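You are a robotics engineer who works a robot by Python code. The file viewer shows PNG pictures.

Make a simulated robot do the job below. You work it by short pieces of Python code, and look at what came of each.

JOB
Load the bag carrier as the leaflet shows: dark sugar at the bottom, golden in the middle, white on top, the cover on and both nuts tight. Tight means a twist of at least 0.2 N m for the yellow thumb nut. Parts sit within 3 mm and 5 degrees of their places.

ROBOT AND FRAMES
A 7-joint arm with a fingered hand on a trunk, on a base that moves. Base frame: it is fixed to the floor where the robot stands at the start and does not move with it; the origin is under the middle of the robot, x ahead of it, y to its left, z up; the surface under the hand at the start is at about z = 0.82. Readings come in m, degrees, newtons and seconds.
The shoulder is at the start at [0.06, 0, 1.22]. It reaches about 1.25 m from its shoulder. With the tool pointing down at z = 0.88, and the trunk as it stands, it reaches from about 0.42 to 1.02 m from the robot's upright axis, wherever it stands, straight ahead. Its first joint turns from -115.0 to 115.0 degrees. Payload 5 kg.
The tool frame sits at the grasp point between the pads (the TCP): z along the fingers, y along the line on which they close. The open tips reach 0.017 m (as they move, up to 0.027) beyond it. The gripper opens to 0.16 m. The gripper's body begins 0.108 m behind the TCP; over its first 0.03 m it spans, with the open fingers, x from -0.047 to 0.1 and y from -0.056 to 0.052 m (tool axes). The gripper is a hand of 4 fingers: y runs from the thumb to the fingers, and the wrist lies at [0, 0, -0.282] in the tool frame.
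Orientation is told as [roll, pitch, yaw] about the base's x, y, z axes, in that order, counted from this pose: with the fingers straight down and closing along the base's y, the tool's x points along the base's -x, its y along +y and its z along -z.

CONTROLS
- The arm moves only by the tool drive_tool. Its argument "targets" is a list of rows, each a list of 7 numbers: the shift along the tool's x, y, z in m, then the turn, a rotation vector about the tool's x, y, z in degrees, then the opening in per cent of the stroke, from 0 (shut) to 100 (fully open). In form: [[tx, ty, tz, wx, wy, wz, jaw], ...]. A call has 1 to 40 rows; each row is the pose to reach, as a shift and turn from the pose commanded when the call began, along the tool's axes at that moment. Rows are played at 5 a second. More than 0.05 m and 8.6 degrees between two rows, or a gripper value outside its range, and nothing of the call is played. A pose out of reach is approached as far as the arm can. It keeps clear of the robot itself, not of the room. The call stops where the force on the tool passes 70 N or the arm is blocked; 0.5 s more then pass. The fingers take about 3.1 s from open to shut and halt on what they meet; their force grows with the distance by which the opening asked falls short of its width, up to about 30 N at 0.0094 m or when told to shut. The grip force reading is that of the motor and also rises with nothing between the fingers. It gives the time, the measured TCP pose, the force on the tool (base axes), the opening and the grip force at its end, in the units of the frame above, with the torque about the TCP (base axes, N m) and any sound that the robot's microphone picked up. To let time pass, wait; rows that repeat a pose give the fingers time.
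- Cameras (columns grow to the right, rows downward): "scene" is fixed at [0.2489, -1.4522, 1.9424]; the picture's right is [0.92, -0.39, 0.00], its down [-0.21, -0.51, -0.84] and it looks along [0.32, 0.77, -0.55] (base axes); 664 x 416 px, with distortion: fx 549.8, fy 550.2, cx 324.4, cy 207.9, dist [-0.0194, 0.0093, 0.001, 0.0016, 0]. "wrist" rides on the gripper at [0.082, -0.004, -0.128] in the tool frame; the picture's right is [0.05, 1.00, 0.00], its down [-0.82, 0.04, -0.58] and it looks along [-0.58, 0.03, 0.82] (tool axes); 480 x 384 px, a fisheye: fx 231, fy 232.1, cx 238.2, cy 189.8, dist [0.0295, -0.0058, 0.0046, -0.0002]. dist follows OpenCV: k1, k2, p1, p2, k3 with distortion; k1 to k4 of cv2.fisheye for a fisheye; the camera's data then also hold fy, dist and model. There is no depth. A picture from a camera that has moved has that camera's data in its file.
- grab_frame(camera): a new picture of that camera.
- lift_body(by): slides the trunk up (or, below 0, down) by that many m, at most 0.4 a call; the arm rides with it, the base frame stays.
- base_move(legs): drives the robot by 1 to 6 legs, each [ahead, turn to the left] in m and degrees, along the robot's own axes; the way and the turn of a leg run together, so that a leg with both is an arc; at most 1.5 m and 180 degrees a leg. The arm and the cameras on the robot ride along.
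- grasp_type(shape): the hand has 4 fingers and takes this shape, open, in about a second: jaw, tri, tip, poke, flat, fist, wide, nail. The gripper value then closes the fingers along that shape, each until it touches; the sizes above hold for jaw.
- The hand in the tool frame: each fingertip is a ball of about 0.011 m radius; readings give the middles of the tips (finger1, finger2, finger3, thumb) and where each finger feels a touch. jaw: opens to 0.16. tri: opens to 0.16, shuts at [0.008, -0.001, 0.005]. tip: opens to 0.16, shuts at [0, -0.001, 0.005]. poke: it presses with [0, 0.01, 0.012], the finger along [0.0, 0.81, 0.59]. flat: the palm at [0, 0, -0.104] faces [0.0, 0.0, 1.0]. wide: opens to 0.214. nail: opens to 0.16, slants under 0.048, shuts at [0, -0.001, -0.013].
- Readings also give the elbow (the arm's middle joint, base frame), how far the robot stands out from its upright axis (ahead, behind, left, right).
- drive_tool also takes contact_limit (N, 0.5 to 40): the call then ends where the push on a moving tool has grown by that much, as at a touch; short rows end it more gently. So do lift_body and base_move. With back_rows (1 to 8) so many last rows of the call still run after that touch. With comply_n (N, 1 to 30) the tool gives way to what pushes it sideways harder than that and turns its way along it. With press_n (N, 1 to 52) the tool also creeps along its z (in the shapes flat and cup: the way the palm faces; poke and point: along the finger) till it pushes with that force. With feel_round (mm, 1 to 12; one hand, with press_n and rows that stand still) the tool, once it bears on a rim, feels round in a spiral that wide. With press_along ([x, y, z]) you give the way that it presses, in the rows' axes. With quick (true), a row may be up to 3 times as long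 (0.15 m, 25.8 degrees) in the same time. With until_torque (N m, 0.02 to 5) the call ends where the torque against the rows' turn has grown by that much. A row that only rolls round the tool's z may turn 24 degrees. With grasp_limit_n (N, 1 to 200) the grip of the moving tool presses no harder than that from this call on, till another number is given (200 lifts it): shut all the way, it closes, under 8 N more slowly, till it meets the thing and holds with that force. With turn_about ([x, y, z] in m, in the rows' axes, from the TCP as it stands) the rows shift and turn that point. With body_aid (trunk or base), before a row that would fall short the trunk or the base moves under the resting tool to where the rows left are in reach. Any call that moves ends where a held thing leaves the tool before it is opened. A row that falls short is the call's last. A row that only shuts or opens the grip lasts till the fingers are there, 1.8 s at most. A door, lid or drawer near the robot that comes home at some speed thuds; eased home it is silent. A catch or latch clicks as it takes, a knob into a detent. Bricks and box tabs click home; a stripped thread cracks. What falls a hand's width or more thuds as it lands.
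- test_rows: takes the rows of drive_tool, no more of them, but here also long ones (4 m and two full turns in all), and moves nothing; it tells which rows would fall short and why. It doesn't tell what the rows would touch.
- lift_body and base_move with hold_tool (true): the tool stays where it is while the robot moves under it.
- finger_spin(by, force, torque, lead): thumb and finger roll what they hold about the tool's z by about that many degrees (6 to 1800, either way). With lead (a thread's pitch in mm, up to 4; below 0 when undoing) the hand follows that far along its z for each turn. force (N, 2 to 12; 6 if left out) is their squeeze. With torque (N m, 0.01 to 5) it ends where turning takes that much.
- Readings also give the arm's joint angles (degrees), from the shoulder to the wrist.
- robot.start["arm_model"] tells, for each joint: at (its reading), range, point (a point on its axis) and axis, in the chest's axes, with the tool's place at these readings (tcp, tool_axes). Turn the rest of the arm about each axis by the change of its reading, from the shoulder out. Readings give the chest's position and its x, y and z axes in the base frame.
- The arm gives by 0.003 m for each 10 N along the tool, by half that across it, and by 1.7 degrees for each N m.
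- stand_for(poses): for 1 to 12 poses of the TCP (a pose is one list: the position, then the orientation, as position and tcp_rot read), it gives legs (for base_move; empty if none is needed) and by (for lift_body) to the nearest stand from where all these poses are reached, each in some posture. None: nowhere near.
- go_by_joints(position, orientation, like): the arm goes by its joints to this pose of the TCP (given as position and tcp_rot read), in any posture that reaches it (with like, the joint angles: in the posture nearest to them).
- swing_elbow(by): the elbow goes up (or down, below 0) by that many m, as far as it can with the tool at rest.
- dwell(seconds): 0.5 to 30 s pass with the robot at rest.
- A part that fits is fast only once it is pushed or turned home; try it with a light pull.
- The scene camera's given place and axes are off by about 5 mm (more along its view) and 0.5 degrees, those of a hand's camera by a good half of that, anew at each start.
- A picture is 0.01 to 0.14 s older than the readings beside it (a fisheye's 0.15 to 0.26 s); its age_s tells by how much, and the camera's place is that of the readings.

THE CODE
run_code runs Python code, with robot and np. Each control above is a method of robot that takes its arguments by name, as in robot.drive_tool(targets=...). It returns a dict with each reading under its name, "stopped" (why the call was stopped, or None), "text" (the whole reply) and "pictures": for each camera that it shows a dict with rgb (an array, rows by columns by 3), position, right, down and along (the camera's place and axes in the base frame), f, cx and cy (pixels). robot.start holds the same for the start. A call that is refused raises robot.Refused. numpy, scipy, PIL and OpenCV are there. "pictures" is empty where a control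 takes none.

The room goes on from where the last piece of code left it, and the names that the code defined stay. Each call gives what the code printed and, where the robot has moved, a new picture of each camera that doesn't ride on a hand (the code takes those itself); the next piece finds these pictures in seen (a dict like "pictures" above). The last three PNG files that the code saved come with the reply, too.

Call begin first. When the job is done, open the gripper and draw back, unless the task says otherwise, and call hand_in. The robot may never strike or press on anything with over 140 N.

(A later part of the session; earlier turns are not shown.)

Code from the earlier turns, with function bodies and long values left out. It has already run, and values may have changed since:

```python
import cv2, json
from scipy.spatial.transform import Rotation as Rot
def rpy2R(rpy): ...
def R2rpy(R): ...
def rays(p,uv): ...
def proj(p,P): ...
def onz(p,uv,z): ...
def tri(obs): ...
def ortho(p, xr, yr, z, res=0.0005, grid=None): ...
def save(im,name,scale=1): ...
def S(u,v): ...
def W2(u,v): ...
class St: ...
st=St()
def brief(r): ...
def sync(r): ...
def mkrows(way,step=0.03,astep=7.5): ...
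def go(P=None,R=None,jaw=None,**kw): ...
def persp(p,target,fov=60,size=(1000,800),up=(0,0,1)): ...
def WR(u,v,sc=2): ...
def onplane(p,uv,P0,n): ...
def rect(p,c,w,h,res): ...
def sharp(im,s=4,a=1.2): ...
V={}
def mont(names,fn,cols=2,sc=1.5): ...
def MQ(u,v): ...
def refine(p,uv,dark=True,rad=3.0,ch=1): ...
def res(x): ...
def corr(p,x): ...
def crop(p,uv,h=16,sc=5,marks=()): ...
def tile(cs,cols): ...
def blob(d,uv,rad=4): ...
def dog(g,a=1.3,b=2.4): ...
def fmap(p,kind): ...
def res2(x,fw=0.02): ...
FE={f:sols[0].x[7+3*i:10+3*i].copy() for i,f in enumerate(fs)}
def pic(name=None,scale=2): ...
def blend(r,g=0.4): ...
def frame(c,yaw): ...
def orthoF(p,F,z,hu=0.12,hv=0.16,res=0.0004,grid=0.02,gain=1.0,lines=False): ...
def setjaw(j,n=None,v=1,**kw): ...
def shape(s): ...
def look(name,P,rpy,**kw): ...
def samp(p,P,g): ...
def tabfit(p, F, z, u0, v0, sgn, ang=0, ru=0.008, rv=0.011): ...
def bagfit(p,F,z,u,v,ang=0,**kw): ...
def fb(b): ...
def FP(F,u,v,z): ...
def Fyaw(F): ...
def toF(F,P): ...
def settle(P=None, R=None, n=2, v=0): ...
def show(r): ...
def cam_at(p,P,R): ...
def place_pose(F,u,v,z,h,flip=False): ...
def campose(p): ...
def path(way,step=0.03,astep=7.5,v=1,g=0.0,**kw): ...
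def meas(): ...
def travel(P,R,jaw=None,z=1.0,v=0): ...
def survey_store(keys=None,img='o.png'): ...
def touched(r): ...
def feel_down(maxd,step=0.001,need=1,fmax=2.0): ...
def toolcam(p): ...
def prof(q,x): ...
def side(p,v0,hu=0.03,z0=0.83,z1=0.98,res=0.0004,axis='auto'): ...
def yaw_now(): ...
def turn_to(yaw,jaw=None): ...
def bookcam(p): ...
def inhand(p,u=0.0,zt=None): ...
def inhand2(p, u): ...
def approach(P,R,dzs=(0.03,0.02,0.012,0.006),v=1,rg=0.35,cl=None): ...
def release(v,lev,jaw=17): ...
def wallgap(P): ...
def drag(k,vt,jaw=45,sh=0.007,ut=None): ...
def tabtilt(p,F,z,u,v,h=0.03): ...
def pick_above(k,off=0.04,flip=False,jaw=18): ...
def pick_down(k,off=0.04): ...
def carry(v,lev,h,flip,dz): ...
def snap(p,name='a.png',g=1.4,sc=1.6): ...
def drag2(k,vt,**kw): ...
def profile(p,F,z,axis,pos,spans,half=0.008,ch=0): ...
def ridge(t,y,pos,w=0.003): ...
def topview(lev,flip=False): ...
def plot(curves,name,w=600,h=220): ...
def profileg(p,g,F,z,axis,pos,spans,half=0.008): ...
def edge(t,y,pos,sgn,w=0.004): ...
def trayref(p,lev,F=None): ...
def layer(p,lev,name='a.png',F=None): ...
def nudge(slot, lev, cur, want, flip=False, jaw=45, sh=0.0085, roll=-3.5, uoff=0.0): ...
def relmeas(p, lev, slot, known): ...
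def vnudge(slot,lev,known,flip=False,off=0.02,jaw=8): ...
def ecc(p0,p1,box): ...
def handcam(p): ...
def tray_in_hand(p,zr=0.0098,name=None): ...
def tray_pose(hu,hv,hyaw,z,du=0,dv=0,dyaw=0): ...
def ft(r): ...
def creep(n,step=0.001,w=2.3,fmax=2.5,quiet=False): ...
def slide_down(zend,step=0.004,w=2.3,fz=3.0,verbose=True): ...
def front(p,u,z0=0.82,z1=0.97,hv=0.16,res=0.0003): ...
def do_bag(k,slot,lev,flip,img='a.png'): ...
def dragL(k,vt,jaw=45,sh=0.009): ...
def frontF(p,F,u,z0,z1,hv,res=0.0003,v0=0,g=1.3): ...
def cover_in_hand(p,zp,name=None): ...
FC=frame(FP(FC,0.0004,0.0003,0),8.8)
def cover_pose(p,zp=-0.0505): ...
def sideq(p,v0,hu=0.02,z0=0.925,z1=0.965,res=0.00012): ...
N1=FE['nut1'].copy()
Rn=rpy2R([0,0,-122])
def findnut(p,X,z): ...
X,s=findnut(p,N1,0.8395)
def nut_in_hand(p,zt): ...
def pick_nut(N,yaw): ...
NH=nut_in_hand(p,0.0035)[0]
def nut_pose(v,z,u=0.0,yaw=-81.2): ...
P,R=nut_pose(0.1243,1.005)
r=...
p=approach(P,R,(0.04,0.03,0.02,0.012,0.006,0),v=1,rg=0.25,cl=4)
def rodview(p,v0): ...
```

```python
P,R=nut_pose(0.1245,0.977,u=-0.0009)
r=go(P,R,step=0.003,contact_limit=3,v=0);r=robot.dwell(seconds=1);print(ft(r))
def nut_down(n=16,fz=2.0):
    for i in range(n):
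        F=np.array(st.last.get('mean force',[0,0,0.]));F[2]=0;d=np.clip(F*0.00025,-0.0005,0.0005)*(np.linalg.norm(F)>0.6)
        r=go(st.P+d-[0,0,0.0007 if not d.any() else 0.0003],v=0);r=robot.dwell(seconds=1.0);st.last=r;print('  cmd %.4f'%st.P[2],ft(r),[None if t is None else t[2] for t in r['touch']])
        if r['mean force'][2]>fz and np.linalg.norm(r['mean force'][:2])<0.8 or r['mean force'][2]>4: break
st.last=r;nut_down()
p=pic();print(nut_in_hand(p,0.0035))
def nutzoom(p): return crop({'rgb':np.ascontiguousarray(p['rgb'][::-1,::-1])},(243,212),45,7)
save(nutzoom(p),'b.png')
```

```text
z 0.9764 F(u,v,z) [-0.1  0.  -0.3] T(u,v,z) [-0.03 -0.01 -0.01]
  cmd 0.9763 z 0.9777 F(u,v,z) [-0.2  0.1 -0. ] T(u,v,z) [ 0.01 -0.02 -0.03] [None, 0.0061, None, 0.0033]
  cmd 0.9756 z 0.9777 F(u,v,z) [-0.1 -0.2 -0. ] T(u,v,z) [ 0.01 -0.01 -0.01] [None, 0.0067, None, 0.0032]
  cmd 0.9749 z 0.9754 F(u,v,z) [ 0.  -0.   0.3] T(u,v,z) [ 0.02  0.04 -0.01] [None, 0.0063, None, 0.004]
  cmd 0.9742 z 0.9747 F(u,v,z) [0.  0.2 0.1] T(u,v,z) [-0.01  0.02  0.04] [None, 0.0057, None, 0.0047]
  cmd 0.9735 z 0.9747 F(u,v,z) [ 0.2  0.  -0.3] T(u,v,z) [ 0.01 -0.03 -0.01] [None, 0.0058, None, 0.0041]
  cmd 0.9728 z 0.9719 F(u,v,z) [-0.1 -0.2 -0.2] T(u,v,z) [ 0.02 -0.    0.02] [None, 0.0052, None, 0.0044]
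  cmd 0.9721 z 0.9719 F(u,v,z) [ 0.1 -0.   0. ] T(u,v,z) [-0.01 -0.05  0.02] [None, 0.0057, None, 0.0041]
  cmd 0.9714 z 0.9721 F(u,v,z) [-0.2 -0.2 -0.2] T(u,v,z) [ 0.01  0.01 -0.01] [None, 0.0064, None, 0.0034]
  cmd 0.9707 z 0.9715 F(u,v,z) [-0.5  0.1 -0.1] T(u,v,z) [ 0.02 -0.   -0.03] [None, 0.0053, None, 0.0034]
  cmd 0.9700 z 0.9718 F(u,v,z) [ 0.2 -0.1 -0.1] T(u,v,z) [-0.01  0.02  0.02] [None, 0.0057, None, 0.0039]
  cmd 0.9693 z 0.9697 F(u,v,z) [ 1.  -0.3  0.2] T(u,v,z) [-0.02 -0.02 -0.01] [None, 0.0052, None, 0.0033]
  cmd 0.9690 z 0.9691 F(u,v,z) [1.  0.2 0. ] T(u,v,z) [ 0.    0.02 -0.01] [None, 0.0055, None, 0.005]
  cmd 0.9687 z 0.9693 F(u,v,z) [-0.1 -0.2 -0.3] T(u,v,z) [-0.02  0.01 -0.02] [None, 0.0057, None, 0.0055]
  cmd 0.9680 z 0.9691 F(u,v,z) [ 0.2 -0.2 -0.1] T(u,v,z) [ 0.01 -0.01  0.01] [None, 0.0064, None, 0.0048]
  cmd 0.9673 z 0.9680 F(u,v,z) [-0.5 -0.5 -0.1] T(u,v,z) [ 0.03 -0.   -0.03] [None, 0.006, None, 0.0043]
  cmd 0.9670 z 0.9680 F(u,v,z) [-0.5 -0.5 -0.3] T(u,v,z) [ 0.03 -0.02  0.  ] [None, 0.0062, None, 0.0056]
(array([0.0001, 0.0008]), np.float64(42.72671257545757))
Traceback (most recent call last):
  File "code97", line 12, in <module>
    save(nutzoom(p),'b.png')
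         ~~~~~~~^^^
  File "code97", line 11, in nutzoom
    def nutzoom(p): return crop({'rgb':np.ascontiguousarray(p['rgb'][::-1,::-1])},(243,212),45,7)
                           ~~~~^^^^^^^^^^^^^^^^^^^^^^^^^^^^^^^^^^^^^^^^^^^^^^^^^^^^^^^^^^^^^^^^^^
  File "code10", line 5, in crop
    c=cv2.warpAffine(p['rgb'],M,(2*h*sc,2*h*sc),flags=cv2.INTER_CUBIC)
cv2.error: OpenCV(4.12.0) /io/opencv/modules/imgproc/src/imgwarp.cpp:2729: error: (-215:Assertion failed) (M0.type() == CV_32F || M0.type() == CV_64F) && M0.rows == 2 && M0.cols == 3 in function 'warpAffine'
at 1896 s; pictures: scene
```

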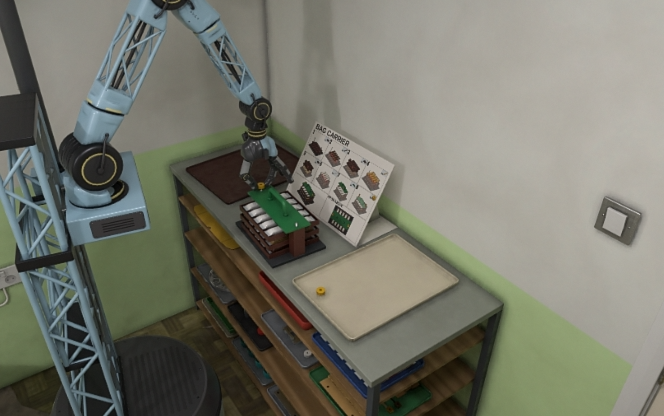

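```python
def nutzoom(p): return crop({'rgb':np.ascontiguousarray(p['rgb'][::-1,::-1])},(243.,212.),45,7)
z1=nutzoom(p)
nut_down(12,fz=1.8)
p=pic();print(nut_in_hand(p,0.0035));save(np.hstack([z1,nutzoom(p)]),'b.png')
```

```text
cmd 0.9667 z 0.9674 F(u,v,z) [ 0.8 -0.8 -0.2] T(u,v,z) [-0.02 -0.03  0.03] [None, 0.0061, None, 0.0041]
  cmd 0.9664 z 0.9672 F(u,v,z) [ 1.  -0.4 -0. ] T(u,v,z) [ 0.01 -0.02  0.04] [None, 0.0067, None, 0.0035]
  cmd 0.9661 z 0.9678 F(u,v,z) [-0.   0.2 -0.1] T(u,v,z) [-0.   -0.01  0.  ] [None, 0.0055, None, 0.0047]
  cmd 0.9654 z 0.9670 F(u,v,z) [ 0.5  0.  -0.3] T(u,v,z) [-0.02 -0.03  0.02] [None, 0.0068, None, 0.0052]
  cmd 0.9647 z 0.9657 F(u,v,z) [ 0.2 -1.  -0.8] T(u,v,z) [-0.03 -0.06  0.01] [None, 0.0067, None, 0.0039]
  cmd 0.9644 z 0.9657 F(u,v,z) [ 0.1 -0.9 -0.4] T(u,v,z) [ 0.   -0.05  0.01] [None, 0.0063, None, 0.0043]
  cmd 0.9641 z 0.9652 F(u,v,z) [-0.  -0.8  2. ] T(u,v,z) [0.02 0.01 0.03] [None, 0.0061, None, 0.0035]
(array([-0.0003,  0.0008]), np.float64(42.856975219848394))
at 1906 s; pictures: scene, b.png
```

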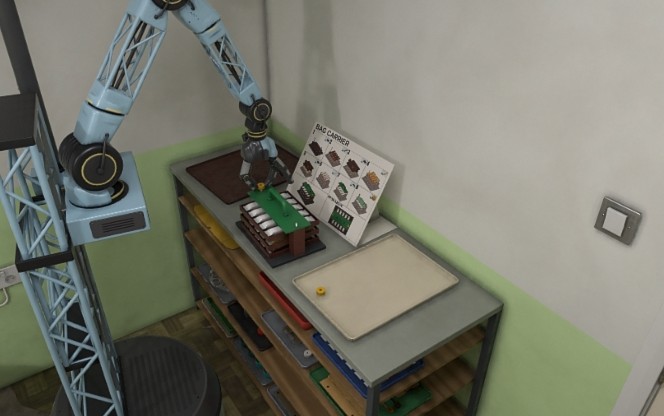

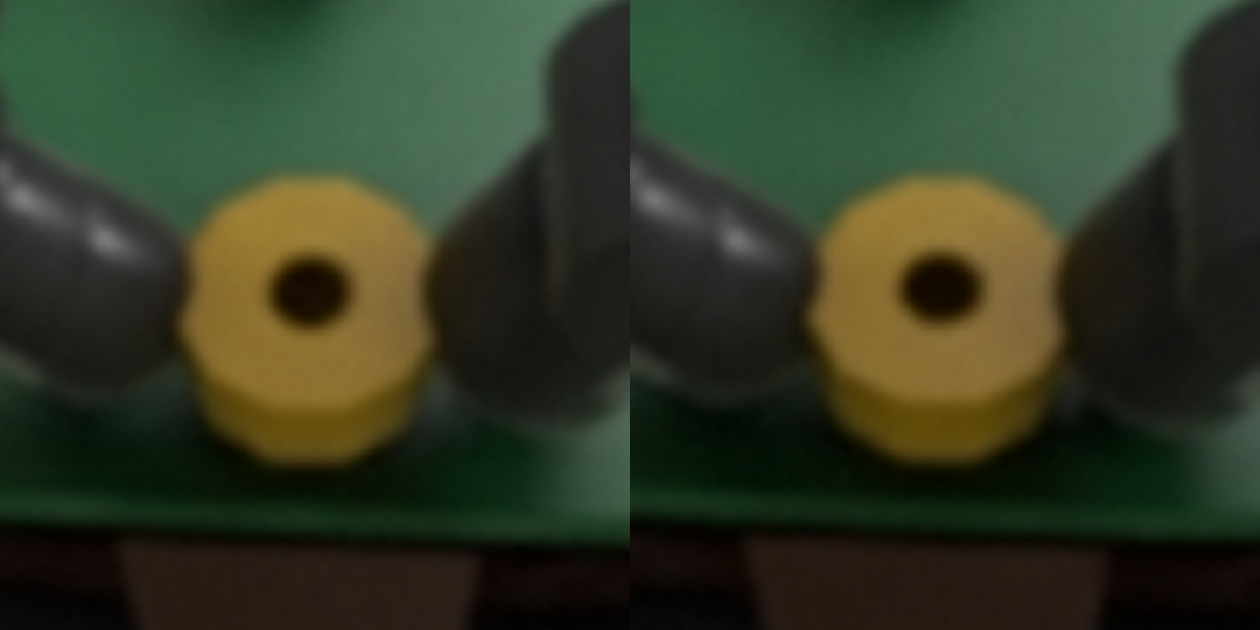

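```python
def nut_z(p,v0,u0=0.0):
    # height of the nut's top, from its hole seen along the rod's axis
    q=bookcam(p);d=-dog(p['rgb'][:,:,0].astype(float),2.6,4.6)
    uv,s=blob(d,proj(q,FP(FC,u0,v0,st.P[2]-0.004))[0],12)
    if uv is None: return None
    X,s2=onz(q,[uv],0.95)[0],s;ry=rays(q,[uv])[0];A=FP(FC,u0,v0,0)
    t=((A-q['position'])[:2]@ry[:2])/(ry[:2]@ry[:2]);return (q['position']+t*ry)[2],s
rod=toF(FC,st.P+st.R@np.array([-0.0003,0.0008,0]));print(rod,nut_z(p,rod[1],rod[0]))
r=robot.finger_spin(by=360,force=6,lead=1.25,torque=0.12);print(r['text'])
st.P[2]=r['position'][2];st.jaw=r['grip_width']/0.0016
p=pic();print(nut_z(p,rod[1],rod[0]),nut_in_hand(p,0.0035));save(nutzoom(p),'b.png')
```

```text
[0.0001 0.1235 0.9641] (np.float64(0.960558186260411), np.float64(42.856975219848394))
time_s: 1920.5
position: [0.6828, 0.123, 0.9664]
tcp_rot: [0.5, -0.3, -150.6]
wrist_force: [2.8, 0.8, 0.2]
mean force: [3.5, 0.88, 0.22]
wrist_torque: [-0.04, 0.04, 0.24]
grip_width: 0.0292
finger_force: 0.1
shape: tip
fingertips: [[0.0299, 0.0939, 0.0035], [0.0, 0.0242, 0.006], [-0.0302, 0.097, 0.0027], [0.0003, -0.027, 0.0038]]
touch: [-, -, [-0.0391, 0.0856, -0.0214], -]
joint angles: [-31.4, 30.4, -20.1, 124.9, 20.6, 28.0, 55.6]
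elbow: [0.4346, 0.1354, 1.6378]
trunk travel left (down, up): [-0.582, 0.408]
robot x, y, heading: [0.1169, 0.0016, -0.2]
stands out: [0.661, 0.31, 0.35, 0.35]
chest position: [0.1186, 0.001, 1.2267]
chest axes: [[1.0, -0.0042, -0.0002], [0.0042, 1.0, -0.0002], [0.0002, 0.0002, 1.0]]
fingers rolled: 67.0
strokes: 3
stopped: the twist at the wrist rose to the torque asked for
(np.float64(0.9676430908066262), np.float64(45.93362435250017)) (array([-0.0033,  0.0018]), np.float64(45.93362435250017))
at 1921 s; pictures: scene, b.png
```

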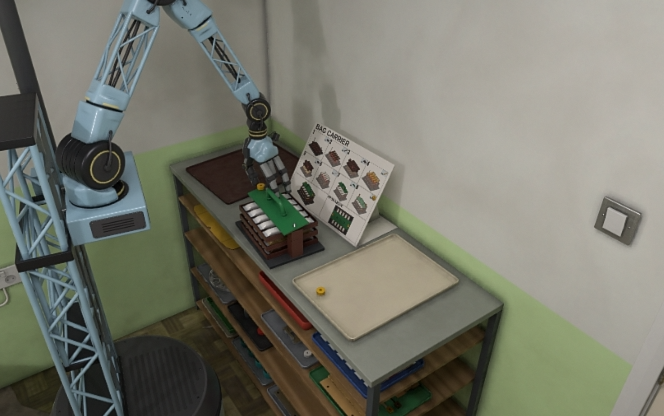

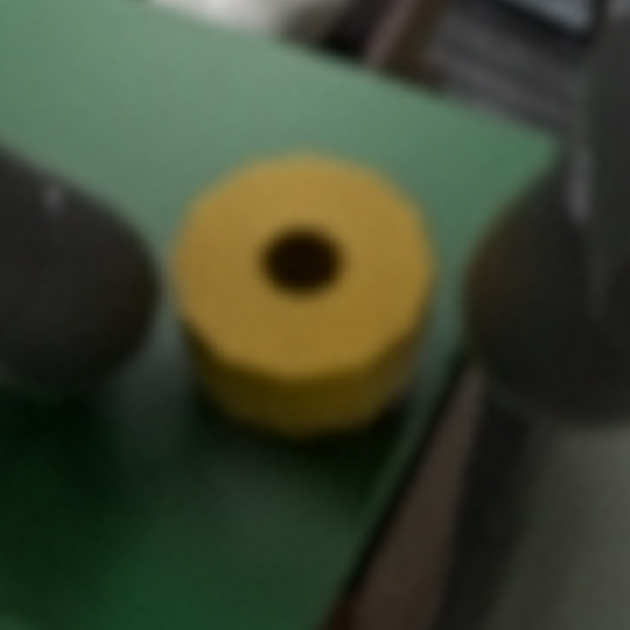

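```python
sync(r)
r=go(None,rpy2R([0,0,-143]),v=0,astep=2);r=robot.dwell(seconds=0.5);show(r)
r=setjaw(26,4,v=0);show(r)
r=go(None,rpy2R([0,0,-120]),v=0,astep=4);show(r)
r=go([st.P[0],st.P[1],1.06],step=0.008,v=0);show(r)
go(FP(FC,-0.03,0,1.08),rpy2R([0,0,-60]),v=0);shape('jaw');turn_to(8.8)
pb=topview(2)
save(orthoF(pb,FC,0.939,0.13,0.17,gain=1.2,res=0.0003,grid=0.02),'a.png')
save(orthoF(pb,FC,0.916,0.13,0.17,gain=1.2,res=0.0003,grid=0.02),'b.png')
```

```text
[0.6817, 0.1233, 0.9658] w 0.0278 f 0.0 F [0.64, -0.01, -0.37] touch [None, [-0.0008, 0.015, 0.0059], None, None] 
   [0.6816, 0.1233, 0.9658] w 0.0414 f 0.0 F [-0.02, -0.2, -0.04] touch None 
   [0.6826, 0.1234, 0.9677] w 0.0413 f 0.1 F [1.4, 0.4, 0.7] touch None 
   [0.6835, 0.1225, 1.06] w 0.0413 f 0.0 F [0.0, 0.1, 1.0] touch None
at 1937 s; pictures: scene, a.png, b.png
```

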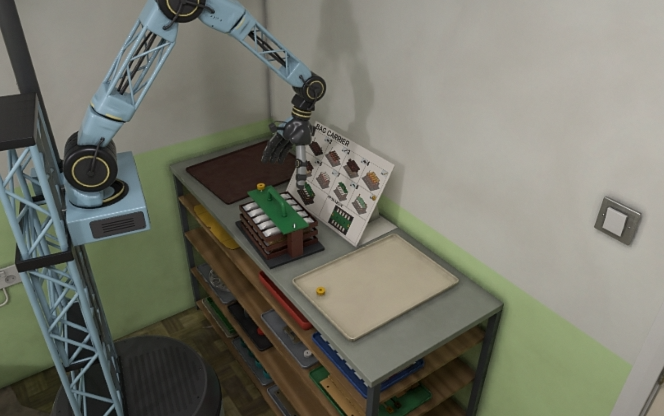

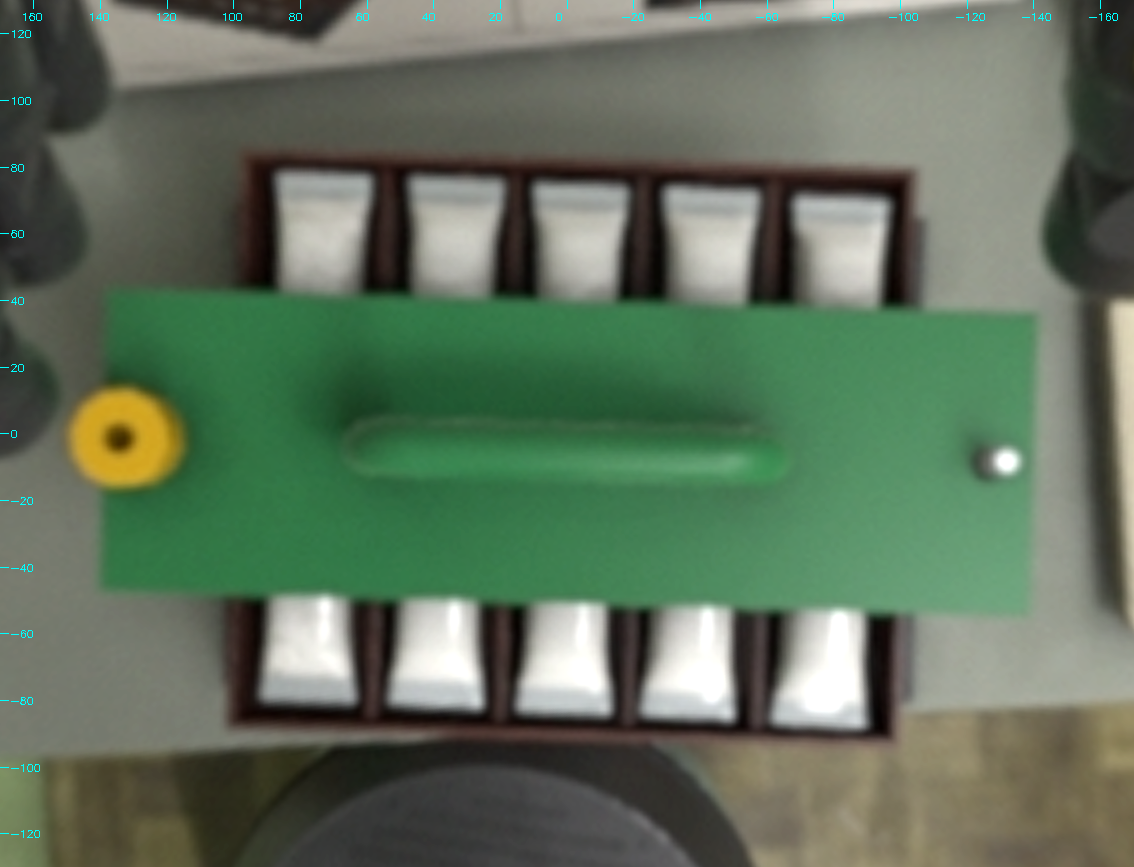

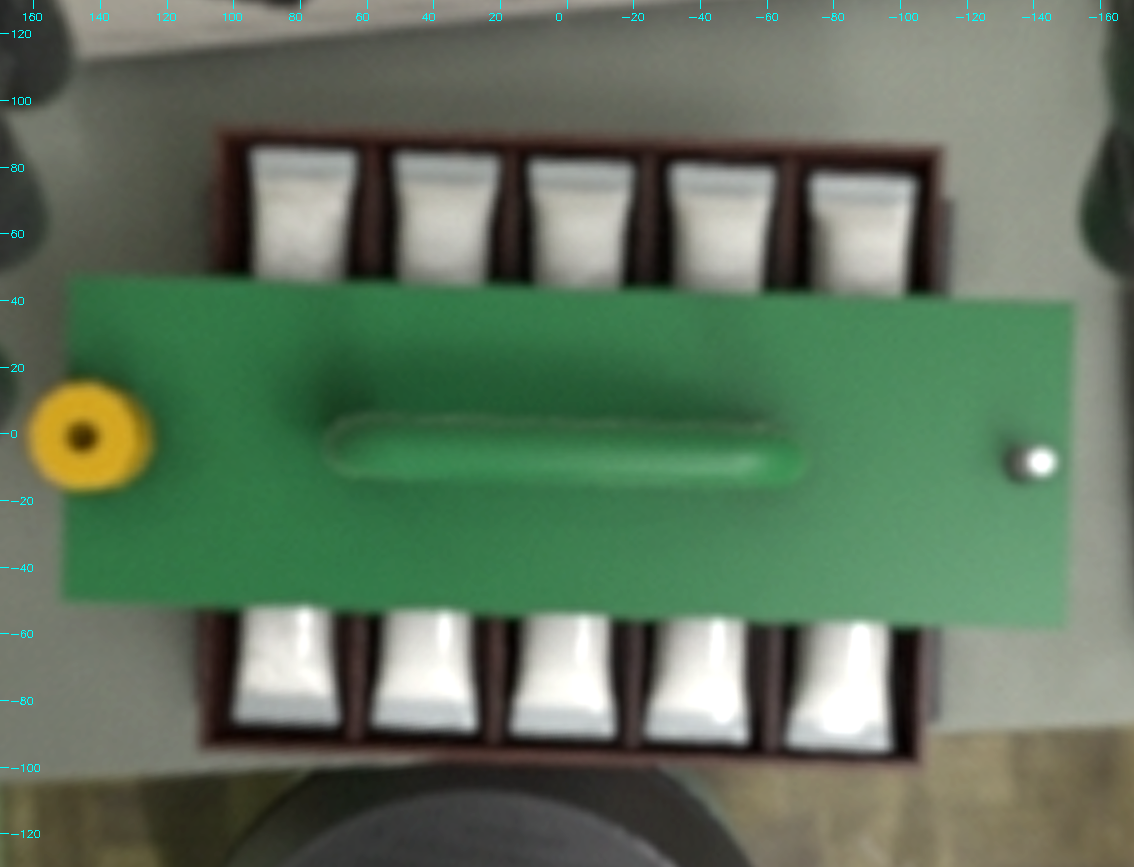

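```python
FC0=FC
def refit(p,F):
    f=p['rgb'].astype(float);g=f[:,:,1]-f[:,:,0]
    for it in range(3):
        c=[np.mean([edge(*profileg(p,g,F,0.939,'u',su*0.045,[sp],0.014),su*0.045,-su,0.011) for su in (1,-1)]) for sp in ((0.105,0.125),(-0.135,-0.105))]
        e=[edge(*profileg(p,g,F,0.939,'v',sv*0.139,[(-0.04,-0.022),(0.022,0.04)],0.012),sv*0.139,-sv,0.009) for sv in (1,-1)]
        F=frame(FP(F,np.mean(c),np.mean(e),0),Fyaw(F)-np.degrees((c[0]-c[1])/0.235))
    print('carrier',F[0],Fyaw(F),'cover length',e[0]-e[1]);return F
FC=refit(pb,FC);print(toF(FC0,FC[0]));o2=layer(pb,2,None)
YC=Fyaw(FC)
go(FP(FC,-0.02,0.05,1.09),rpy2R([0,0,YC]),v=0)
go(FP(FC,0,0.124,1.05),rpy2R([0,0,YC-90]),v=0);shape('tip');setjaw(24,14,v=0)
p=approach(FP(FC,0,0.124,0.966),rpy2R([0,0,YC-90]),(0.06,0.04,0.025),v=0,cl=3)
def nut_ray(p):
    q=bookcam(p);d=-dog(p['rgb'][:,:,0].astype(float),2.4,4.4)
    uv,s=blob(d,proj(q,NUT)[0],14)
    return (q,uv) if uv is not None and s>15 else None
NUT=FP(FC,0,0.124,0.960)
ob=[nut_ray(p)]
for y in (-30,30):
    r=go(None,rpy2R([0,0,YC+y]),v=0,contact_limit=4,astep=8);Pm,Rm,p,r=meas();ob.append(nut_ray(p));print(r['joint angles'],(Pm-st.P)*1e3)
X,e=tri(ob);print(toF(FC,X),e);NUT=X;snap(p,g=1.0)
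```

```text
carrier [ 0.6949 -0.0017  0.    ] 7.227413711236686 cover length 0.27890000000000004
[-0.0056 -0.0005  0.    ]
 dividers dv [-1.7 -1.9 -0.7 -0.5] lugs u [ 0.  -1.3]
  slot   83: du 2.5 dv -0.2 ang -0.2 len 172.8 q 76
  slot   41: du 2.4 dv -0.8 ang -0.7 len 172.8 q 73
  slot    0: du 1.8 dv 0.1 ang -0.2 len 172.8 q 73
  slot  -41: du 1.8 dv 0.6 ang -1.1 len 172.8 q 78
  slot  -83: du 0.7 dv -0.1 ang -0.8 len 172.3 q 87
[-6.8, 26.2, 8.1, 125.6, -7.2, 28.4, -46.6] [-0.4373 -0.2953 -0.3967]
[6.5, 28.0, 23.8, 125.5, -22.0, 30.4, -93.4] [ 0.3873 -0.1487 -0.2084]
[0.0013 0.1231 0.9624] [array([-1. , -0.5]), array([0.3, 0.1]), array([-1. ,  0.4])]
at 1957 s; pictures: scene, a.png
```

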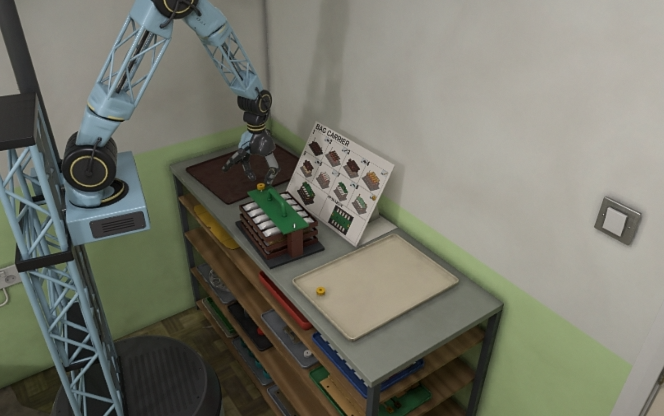

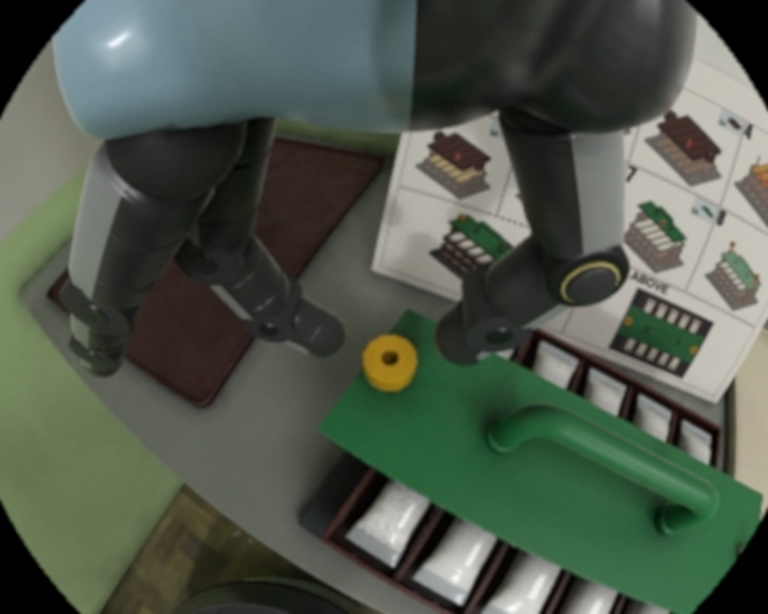

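```python
def Rpsi(psi): return rpy2R([0,0,YC+psi])
def turn_rows(psi0,psi1,dz=0.0,jaw=None,dstep=20,**kw):
    n=int(np.ceil(abs(psi1-psi0)/dstep));j=st.jaw if jaw is None else jaw
    rows=[[0,0,dz*i/n,0,0,-(psi1-psi0)*i/n,float(j)] for i in range(1,n+1)]
    r=robot.drive_tool(targets=rows,**kw);st.jaw=j;st.last=r
    if r['stopped']:
        y=(r['tcp_rot'][2]-YC-psi0+180)%360-180
        if psi1<psi0 and y>20: y-=360
        if psi1>psi0 and y<-20: y+=360
        fr=np.clip(y/(psi1-psi0),0,1)
    else: fr=1.0
    st.P=st.P+st.R[:,2]*dz*fr;st.R=st.R@Rot.from_euler('z',-(psi1-psi0)*fr,degrees=True).as_matrix()
    return r,psi0+(psi1-psi0)*fr
def nutmeas(tag=''):
    r=robot.dwell(seconds=0.5);st.last=r;p=pic();q=toolcam(p);d=-dog(p['rgb'][:,:,0].astype(float),2.6,4.6)
    uv,s=blob(d,proj(q,[0,0,0.003])[0],14)
    if uv is None: print('  nut not seen');return p,None
    X=onplane(q,[uv],np.zeros(3),np.array([1.,0,0]))[0]
    print('  %s nut y %.1f top z_tool(x=0) %.1f -> z %.4f |'%(tag,X[1]*1e3,X[2]*1e3,st.P[2]-X[2]),ft(r),'w',r['grip_width'],touched(r))
    return p,X
setjaw(21,3,v=0)
r=go([NUT[0],NUT[1],0.9615],Rpsi(30),step=0.003,contact_limit=3,v=0);show(r)
p,X=nutmeas('+30')
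psi=30
for t in (0,-50,-90,-130):
    r,psi=turn_rows(psi,t,dstep=8,until_torque=0.12);p,X=nutmeas(str(t));print(r['stopped'])
r,psi=turn_rows(psi,30,dstep=20);p,X=nutmeas('+30')
```

```text
[0.6795, 0.1214, 0.9604] w 0.0354 f 0.2 F [-0.3, 0.4, 0.3] touch None 
  +30 nut y -1.0 top z_tool(x=0) -0.9 -> z 0.9624 | z 0.9603 F(u,v,z) [ 0.1 -0.6  0.3] T(u,v,z) [ 0.01 -0.    0.  ] w 0.0354 [3]
  0 nut y -0.1 top z_tool(x=0) -0.2 -> z 0.9617 | z 0.9615 F(u,v,z) [-0.3  0.2  0.3] T(u,v,z) [ 0.01  0.03 -0.03] w 0.0354 []
None
  -50 nut y 0.5 top z_tool(x=0) -0.8 -> z 0.9623 | z 0.9614 F(u,v,z) [0.  0.3 0.4] T(u,v,z) [-0.02  0.01 -0.01] w 0.0354 []
None
  -90 nut y 0.8 top z_tool(x=0) -2.7 -> z 0.9642 | z 0.9618 F(u,v,z) [0.2 0.5 0.2] T(u,v,z) [-0.02 -0.02  0.02] w 0.0354 []
None
  -130 nut y 0.0 top z_tool(x=0) -2.8 -> z 0.9643 | z 0.9618 F(u,v,z) [ 0.1 -0.3 -0.5] T(u,v,z) [ 0.01 -0.01 -0.03] w 0.0354 []
None
  +30 nut y -1.0 top z_tool(x=0) -1.4 -> z 0.9629 | z 0.9600 F(u,v,z) [-0.2 -0.1  0.2] T(u,v,z) [ 0.    0.   -0.01] w 0.0354 []
at 1972 s; pictures: scene
```

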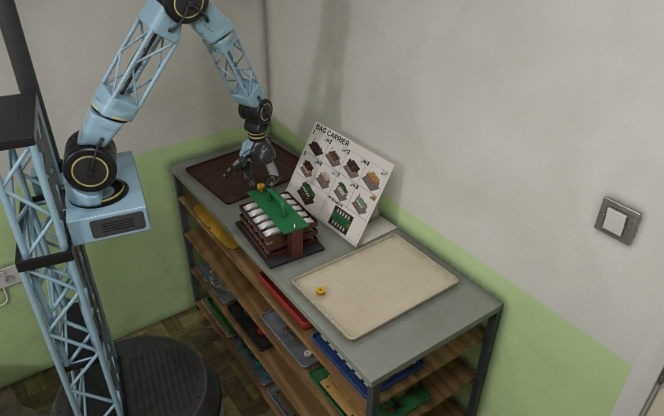

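```python
go(st.P+FC[1]*0.0006+[0,0,0.0015],v=0)
def stroke(p0,p1,force=7,press=0.0,dz=0.0005,tq=0.14):
    z0=st.P.copy()
    r=setjaw(0,4,v=0,grasp_limit_n=force);w=r['grip_width'];t=touched(r)
    if press: r=go(st.P-[0,0,press],v=0);r=robot.dwell(seconds=0.5);print('  pressed',ft(r))
    r,psi=turn_rows(p0,p1,dz=dz,dstep=16,until_torque=tq);s=r['stopped']
    r=robot.dwell(seconds=0.5);print('  turned to %.0f'%psi,ft(r),'w',w,r['grip_width'],t,touched(r),s or '')
    r=setjaw(21,4,v=0)
    r,psi=turn_rows(psi,p0,dstep=22)
    go(z0,Rpsi(p0),v=0)
    return s
p,X=nutmeas('start')
stroke(30,-130,press=0.0007);p,X=nutmeas()
stroke(30,-130,press=0.0005);p,X=nutmeas()
save(nutzoom(p),'b.png')
```

```text
start nut y -0.7 top z_tool(x=0) 3.0 -> z 0.9600 | z 0.9627 F(u,v,z) [0.4 0.1 0.1] T(u,v,z) [-0.01 -0.01  0.03] w 0.0354 []
  pressed z 0.9631 F(u,v,z) [1.1 1.1 2.1] T(u,v,z) [0.02 0.01 0.03]
  turned to -130 z 0.9619 F(u,v,z) [-3.6 -1.8  0.4] T(u,v,z) [-0.01 -0.02  0.09] w 0.0237 0.0237 [1, 3] [1, 3] 
   nut y -0.1 top z_tool(x=0) 2.7 -> z 0.9603 | z 0.9624 F(u,v,z) [ 0.3 -0.1 -0.4] T(u,v,z) [ 0.01 -0.01  0.  ] w 0.0336 []
  pressed z 0.9623 F(u,v,z) [-0.   0.3  0.1] T(u,v,z) [ 0.01  0.02 -0.02]
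  turned to -130 z 0.9612 F(u,v,z) [-3.9 -2.3  0. ] T(u,v,z) [ 0.01 -0.03  0.02] w 0.0223 0.0215 [1, 3] [1, 3] 
   nut y -0.2 top z_tool(x=0) 3.4 -> z 0.9596 | z 0.9621 F(u,v,z) [-0.2  0.  -0.2] T(u,v,z) [-0.01  0.01  0.03] w 0.0328 []
at 1996 s; pictures: scene, b.png
```

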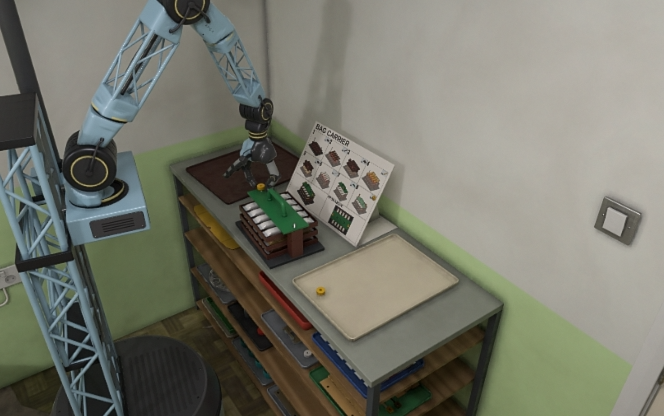

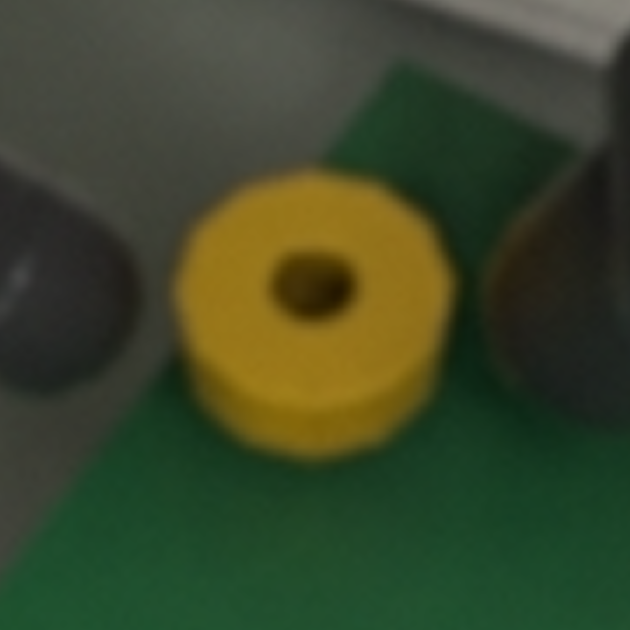

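```python
CT=np.array([0.0006,0.0001,0])
def turn_rows(psi0,psi1,dz=0.0,jaw=None,dstep=20,c=np.zeros(3),**kw):
    n=int(np.ceil(abs(psi1-psi0)/dstep));j=st.jaw if jaw is None else jaw
    def at(fr):
        Rz=Rot.from_euler('z',-(psi1-psi0)*fr,degrees=True).as_matrix();return c-Rz@c+[0,0,dz*fr],Rz
    rows=[[float(x) for x in at(i/n)[0]]+[0,0,-(psi1-psi0)*i/n,float(j)] for i in range(1,n+1)]
    r=robot.drive_tool(targets=rows,**kw);st.jaw=j;st.last=r;fr=1.0
    if r['stopped']:
        mid=(psi0+psi1)/2;y=(r['tcp_rot'][2]-YC-mid+180)%360-180+mid
        fr=float(np.clip((y-psi0)/(psi1-psi0),0,1))
    d,Rz=at(fr);st.P=st.P+st.R@d;st.R=st.R@Rz
    return r,psi0+(psi1-psi0)*fr
def stroke(p0,p1,force=7,press=0.0,dz=0.0005,tq=0.14):
    z0=st.P.copy()
    r=setjaw(0,4,v=0,grasp_limit_n=force);w=r['grip_width'];t=touched(r);f0=ft(r)
    if press: r=go(st.P-[0,0,press],v=0);r=robot.dwell(seconds=0.5);print('  pressed',ft(r))
    r,psi=turn_rows(p0,p1,dz=dz,dstep=16,c=CT,until_torque=tq);s=r['stopped']
    r=robot.dwell(seconds=0.5);print('  gripped',f0,'\n  turned to %.0f'%psi,ft(r),'w',w,r['grip_width'],t,touched(r),s or '')
    r=setjaw(21,4,v=0)
    r,psi=turn_rows(psi,p0,dstep=22)
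    go(z0,Rpsi(p0),v=0)
    return s
go(st.P-[0,0,0.0005],v=0)
zs=[]
for i in range(4):
    s=stroke(30,-130);p,X=nutmeas();zs.append(nutzoom(p)[::2,::2])
    if s: break
save(np.hstack(zs),'b.png')
```

```text
gripped z 0.9612 F(u,v,z) [ 0.2 -0.5  0.6] T(u,v,z) [-0.02  0.01 -0.02] 
  turned to -130 z 0.9617 F(u,v,z) [-1.8 -1.9  0.3] T(u,v,z) [-0.01 -0.03  0.  ] w 0.0218 0.0219 [1, 3] [1, 3] 
   nut y 0.2 top z_tool(x=0) 1.9 -> z 0.9606 | z 0.9614 F(u,v,z) [0.2 0.1 0.5] T(u,v,z) [-0.02  0.   -0.01] w 0.0314 []
  gripped z 0.9602 F(u,v,z) [-0.   0.3  0.2] T(u,v,z) [ 0.02 -0.02 -0.01] 
  turned to -130 z 0.9595 F(u,v,z) [-0.4 -0.4  0.7] T(u,v,z) [-0.03  0.02  0.03] w 0.0227 0.0223 [1, 3] [1, 3] 
   nut y -0.3 top z_tool(x=0) 3.8 -> z 0.9587 | z 0.9607 F(u,v,z) [-0.2 -0.4  0.1] T(u,v,z) [-0.01  0.01  0.01] w 0.0336 []
  gripped z 0.9605 F(u,v,z) [ 0.3 -0.2  0.2] T(u,v,z) [0.04 0.   0.02] 
  turned to -130 z 0.9612 F(u,v,z) [-0.7 -1.  -0.1] T(u,v,z) [-0.03 -0.01  0.03] w 0.0231 0.0226 [1, 3] [1, 3] 
   nut y -0.6 top z_tool(x=0) 4.1 -> z 0.9584 | z 0.9612 F(u,v,z) [-0.   0.1  0.4] T(u,v,z) [-0.01  0.03  0.01] w 0.0323 []
  gripped z 0.9612 F(u,v,z) [ 0.2 -0.3  0.3] T(u,v,z) [0.   0.02 0.05] 
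  turned to -130 z 0.9611 F(u,v,z) [-3.   0.7  0.8] T(u,v,z) [0.02 0.04 0.03] w 0.0207 0.0202 [1, 3] [1, 3] 
   nut y 0.6 top z_tool(x=0) 5.6 -> z 0.9569 | z 0.9631 F(u,v,z) [ 0.1  0.4 -0. ] T(u,v,z) [ 0.01 -0.03 -0.03] w 0.0352 []
at 2037 s; pictures: scene, b.png
```

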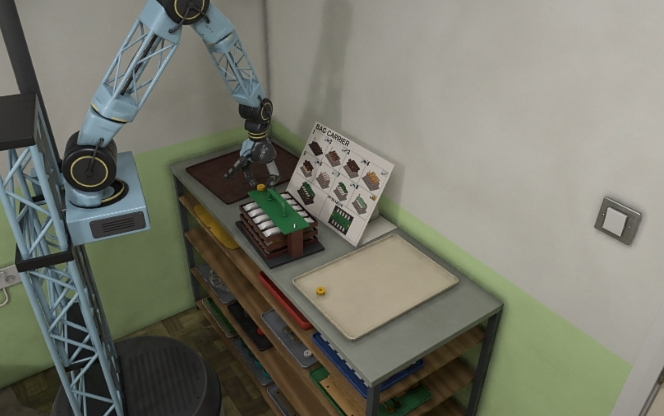

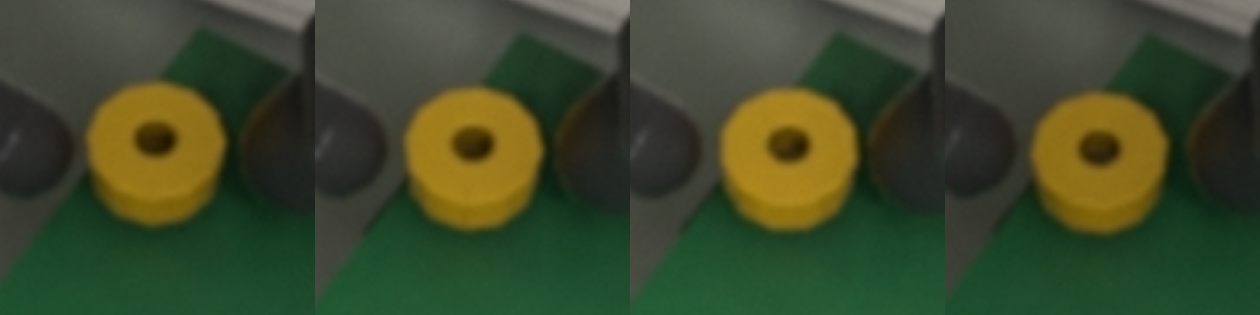

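```python
go(st.P-[0,0,0.0012],v=0);p,X=nutmeas()
zs=[]
for i in range(4):
    s=stroke(30,-130,dz=0.0002);p,X=nutmeas();zs.append(nutzoom(p)[::2,::2])
    if s: break
save(np.hstack(zs),'b.png')
```

```text
nut y -0.2 top z_tool(x=0) 3.5 -> z 0.9578 | z 0.9613 F(u,v,z) [0.3 0.5 0.4] T(u,v,z) [-0.02 -0.03  0.01] w 0.0353 [3]
  gripped z 0.9613 F(u,v,z) [ 0.4 -0.3  0.8] T(u,v,z) [-0.01 -0.01  0.  ] 
  turned to -130 z 0.9608 F(u,v,z) [-0.9 -0.6  0.4] T(u,v,z) [ 0.08  0.04 -0.03] w 0.0222 0.0221 [1, 3] [1, 3] 
   nut y 0.7 top z_tool(x=0) 2.4 -> z 0.9589 | z 0.9610 F(u,v,z) [-0.  -0.2  0.3] T(u,v,z) [ 0.02 -0.03  0.  ] w 0.0335 []
  gripped z 0.9610 F(u,v,z) [-0.2  0.3  0.2] T(u,v,z) [ 0.02  0.02 -0.01] 
  turned to -130 z 0.9611 F(u,v,z) [0.2 0.3 0.2] T(u,v,z) [-0.    0.06  0.01] w 0.0224 0.0211 [1, 3] [1, 3] 
  nut not seen
  gripped z 0.9597 F(u,v,z) [ 4.1 -2.   0.3] T(u,v,z) [-0.01  0.03  0.09] 
  turned to -20 z 0.9607 F(u,v,z) [ 0.5 -0.4  0.1] T(u,v,z) [ 0.01 -0.01  0.01] w 0.0162 0.005 [1, 3] [] stopped in row 5: the held thing left the tool; the commanded pose is now the measured one
  nut not seen
at 2066 s; pictures: scene, b.png
```

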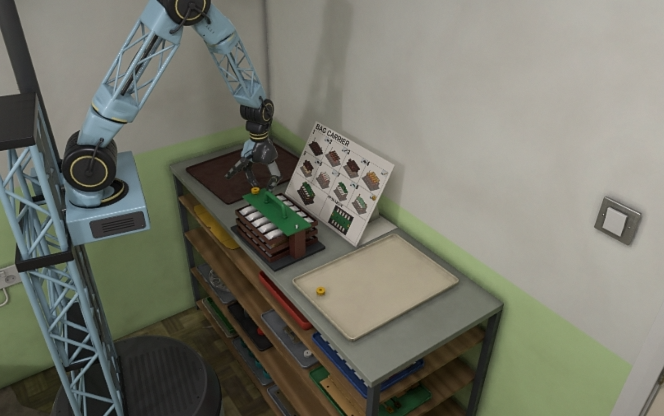

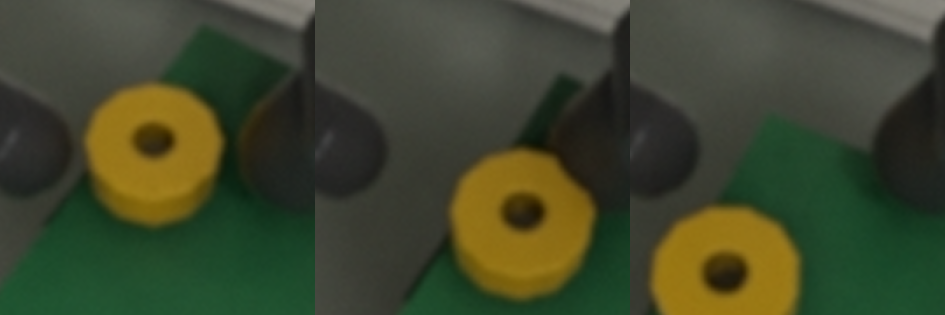

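```python
sync(st.last)
r=go([st.P[0],st.P[1],1.07],step=0.008,v=0);show(r)
go(FP(FC,-0.03,0,1.09),rpy2R([0,0,YC]),v=0);shape('jaw')
pb=topview(2)
save(orthoF(pb,FC0,0.939,0.15,0.18,gain=1.2,res=0.0003,grid=0.02),'a.png')
look('g1',FP(FC0,-0.085,0.05,1.03),[0,-5,8.8])
save(orthoF(V['g1'],FC0,0.823,0.2,0.22,gain=1.3,res=0.0004,grid=0.02),'b.png')
save(np.clip(robot.grab_frame(camera='scene')['pictures']['scene']['rgb'][170:290,210:345]*1.2,0,255).astype(np.uint8),'s.png',6)
```

```text
[0.6852, 0.1174, 1.0715] w 0.0338 f 0.1 F [0.5, -0.1, 0.1] touch None 
time_s 2078.3 | position [0.6052, 0.0347, 1.0313] | tcp_rot [0.1, -5.1, 8.9] | wrist_force [0.3, 0.0, 0.2] | wrist_torque [-0.02, 0.0, 0.03] | grip_width 0.1596 | finger_force 0.0 | stopped: None
at 2078 s; pictures: scene, a.png, b.png, s.png
```

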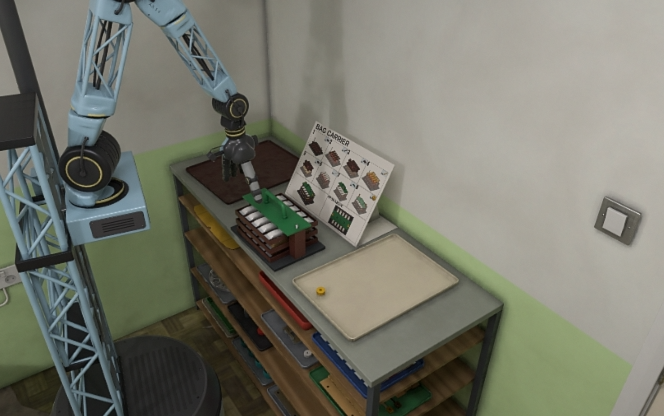

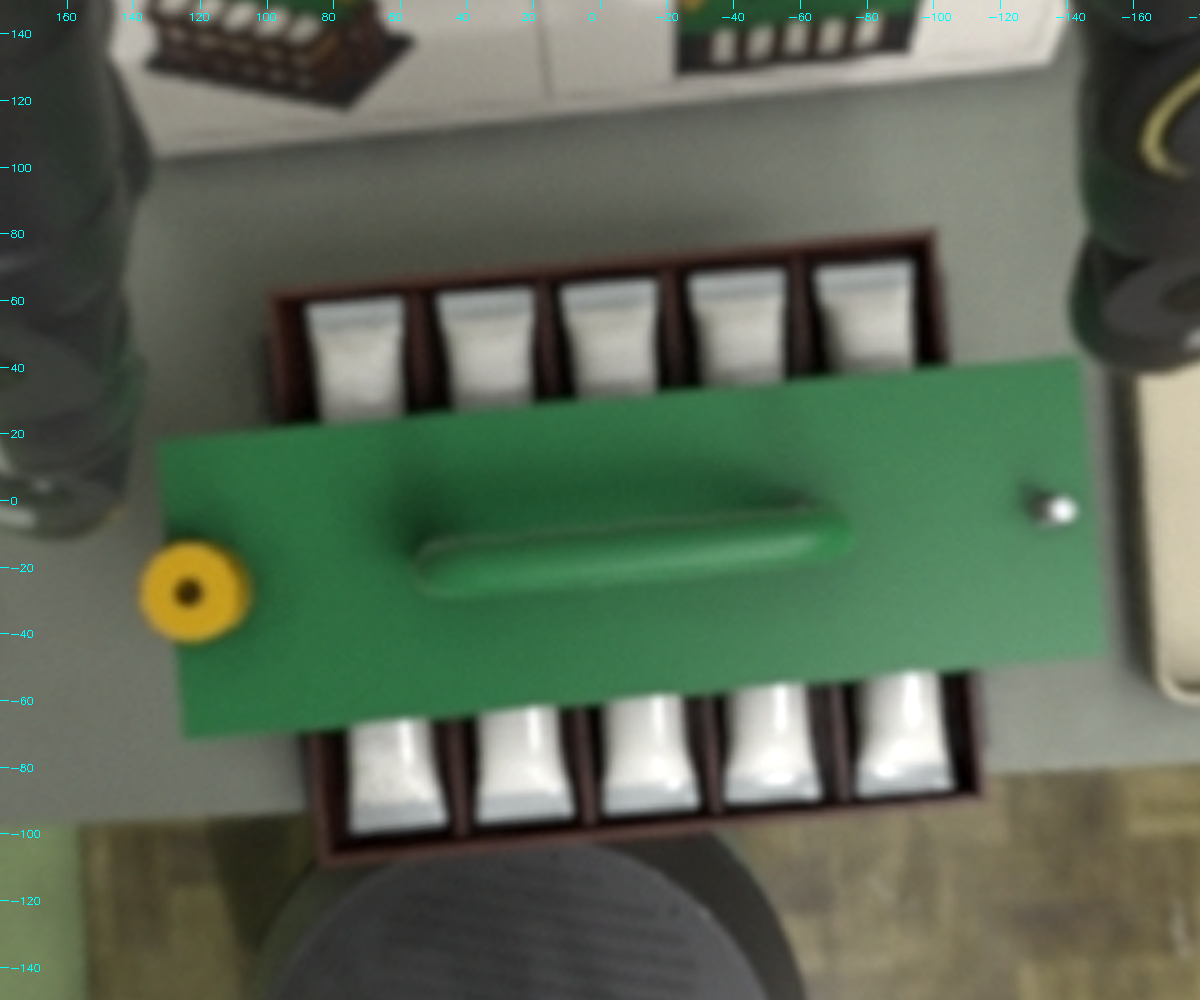

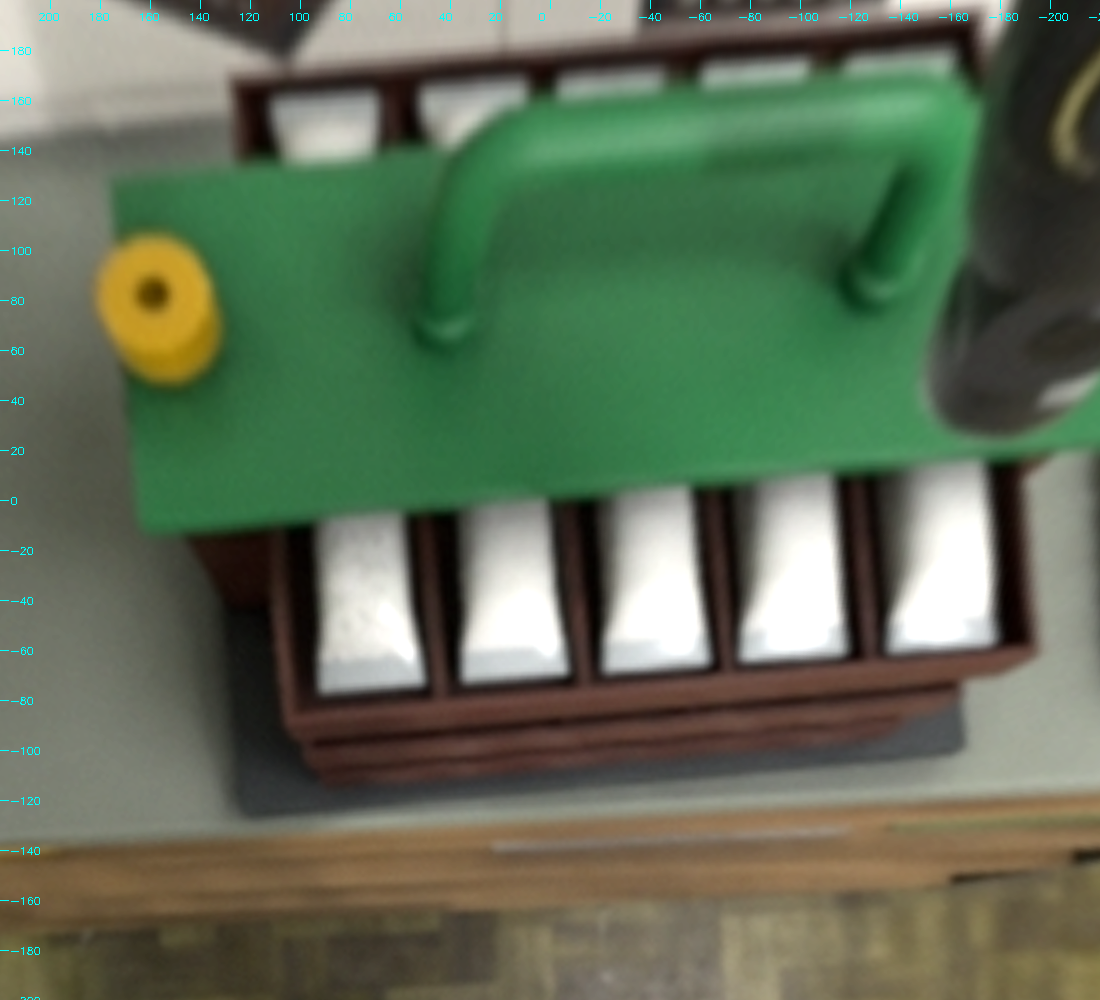

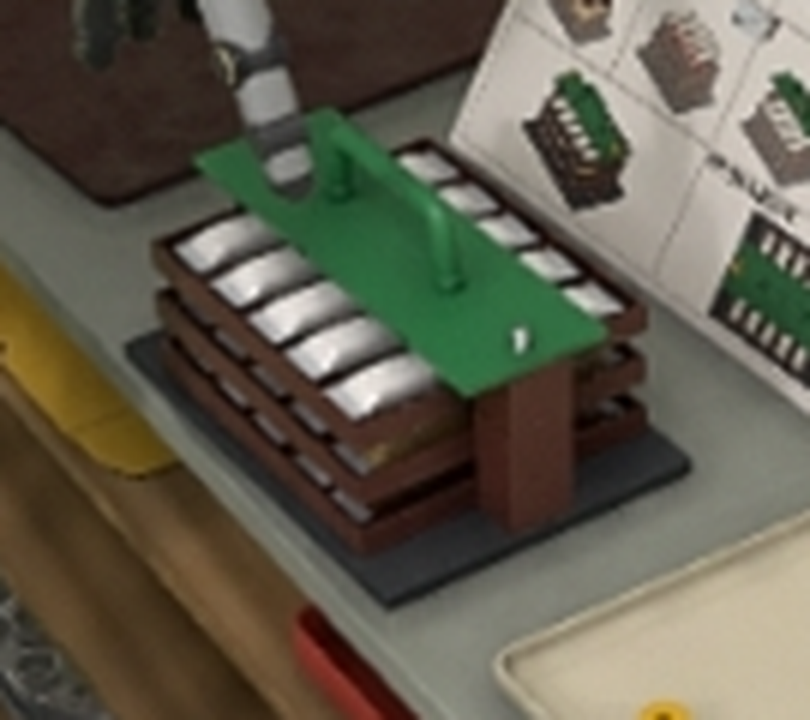

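```python
import inspect
print(st.P, R2rpy(st.R), st.jaw)
```

```text
[0.607  0.0354 1.0307] [ 0.05 -5.05  8.85] 100
at 2078 s; pictures: none, as the robot has not moved
```

```python
print(CT, NH, NUT)
FC=frame(FP(FC0,-0.015,-0.010,0),14.3); FC=refit(pb,FC); YC=Fyaw(FC)
from PIL import Image
Image.fromarray(pb['rgb']).resize((960,768)).save('pb.png')
```

```text
[0.0006 0.0001 0.    ] [-0.0003  0.0006] [0.6807 0.1206 0.9624]
carrier [ 0.6877 -0.012   0.    ] 14.043997580898994 cover length 0.278
at 2078 s; pictures: pb.png
```

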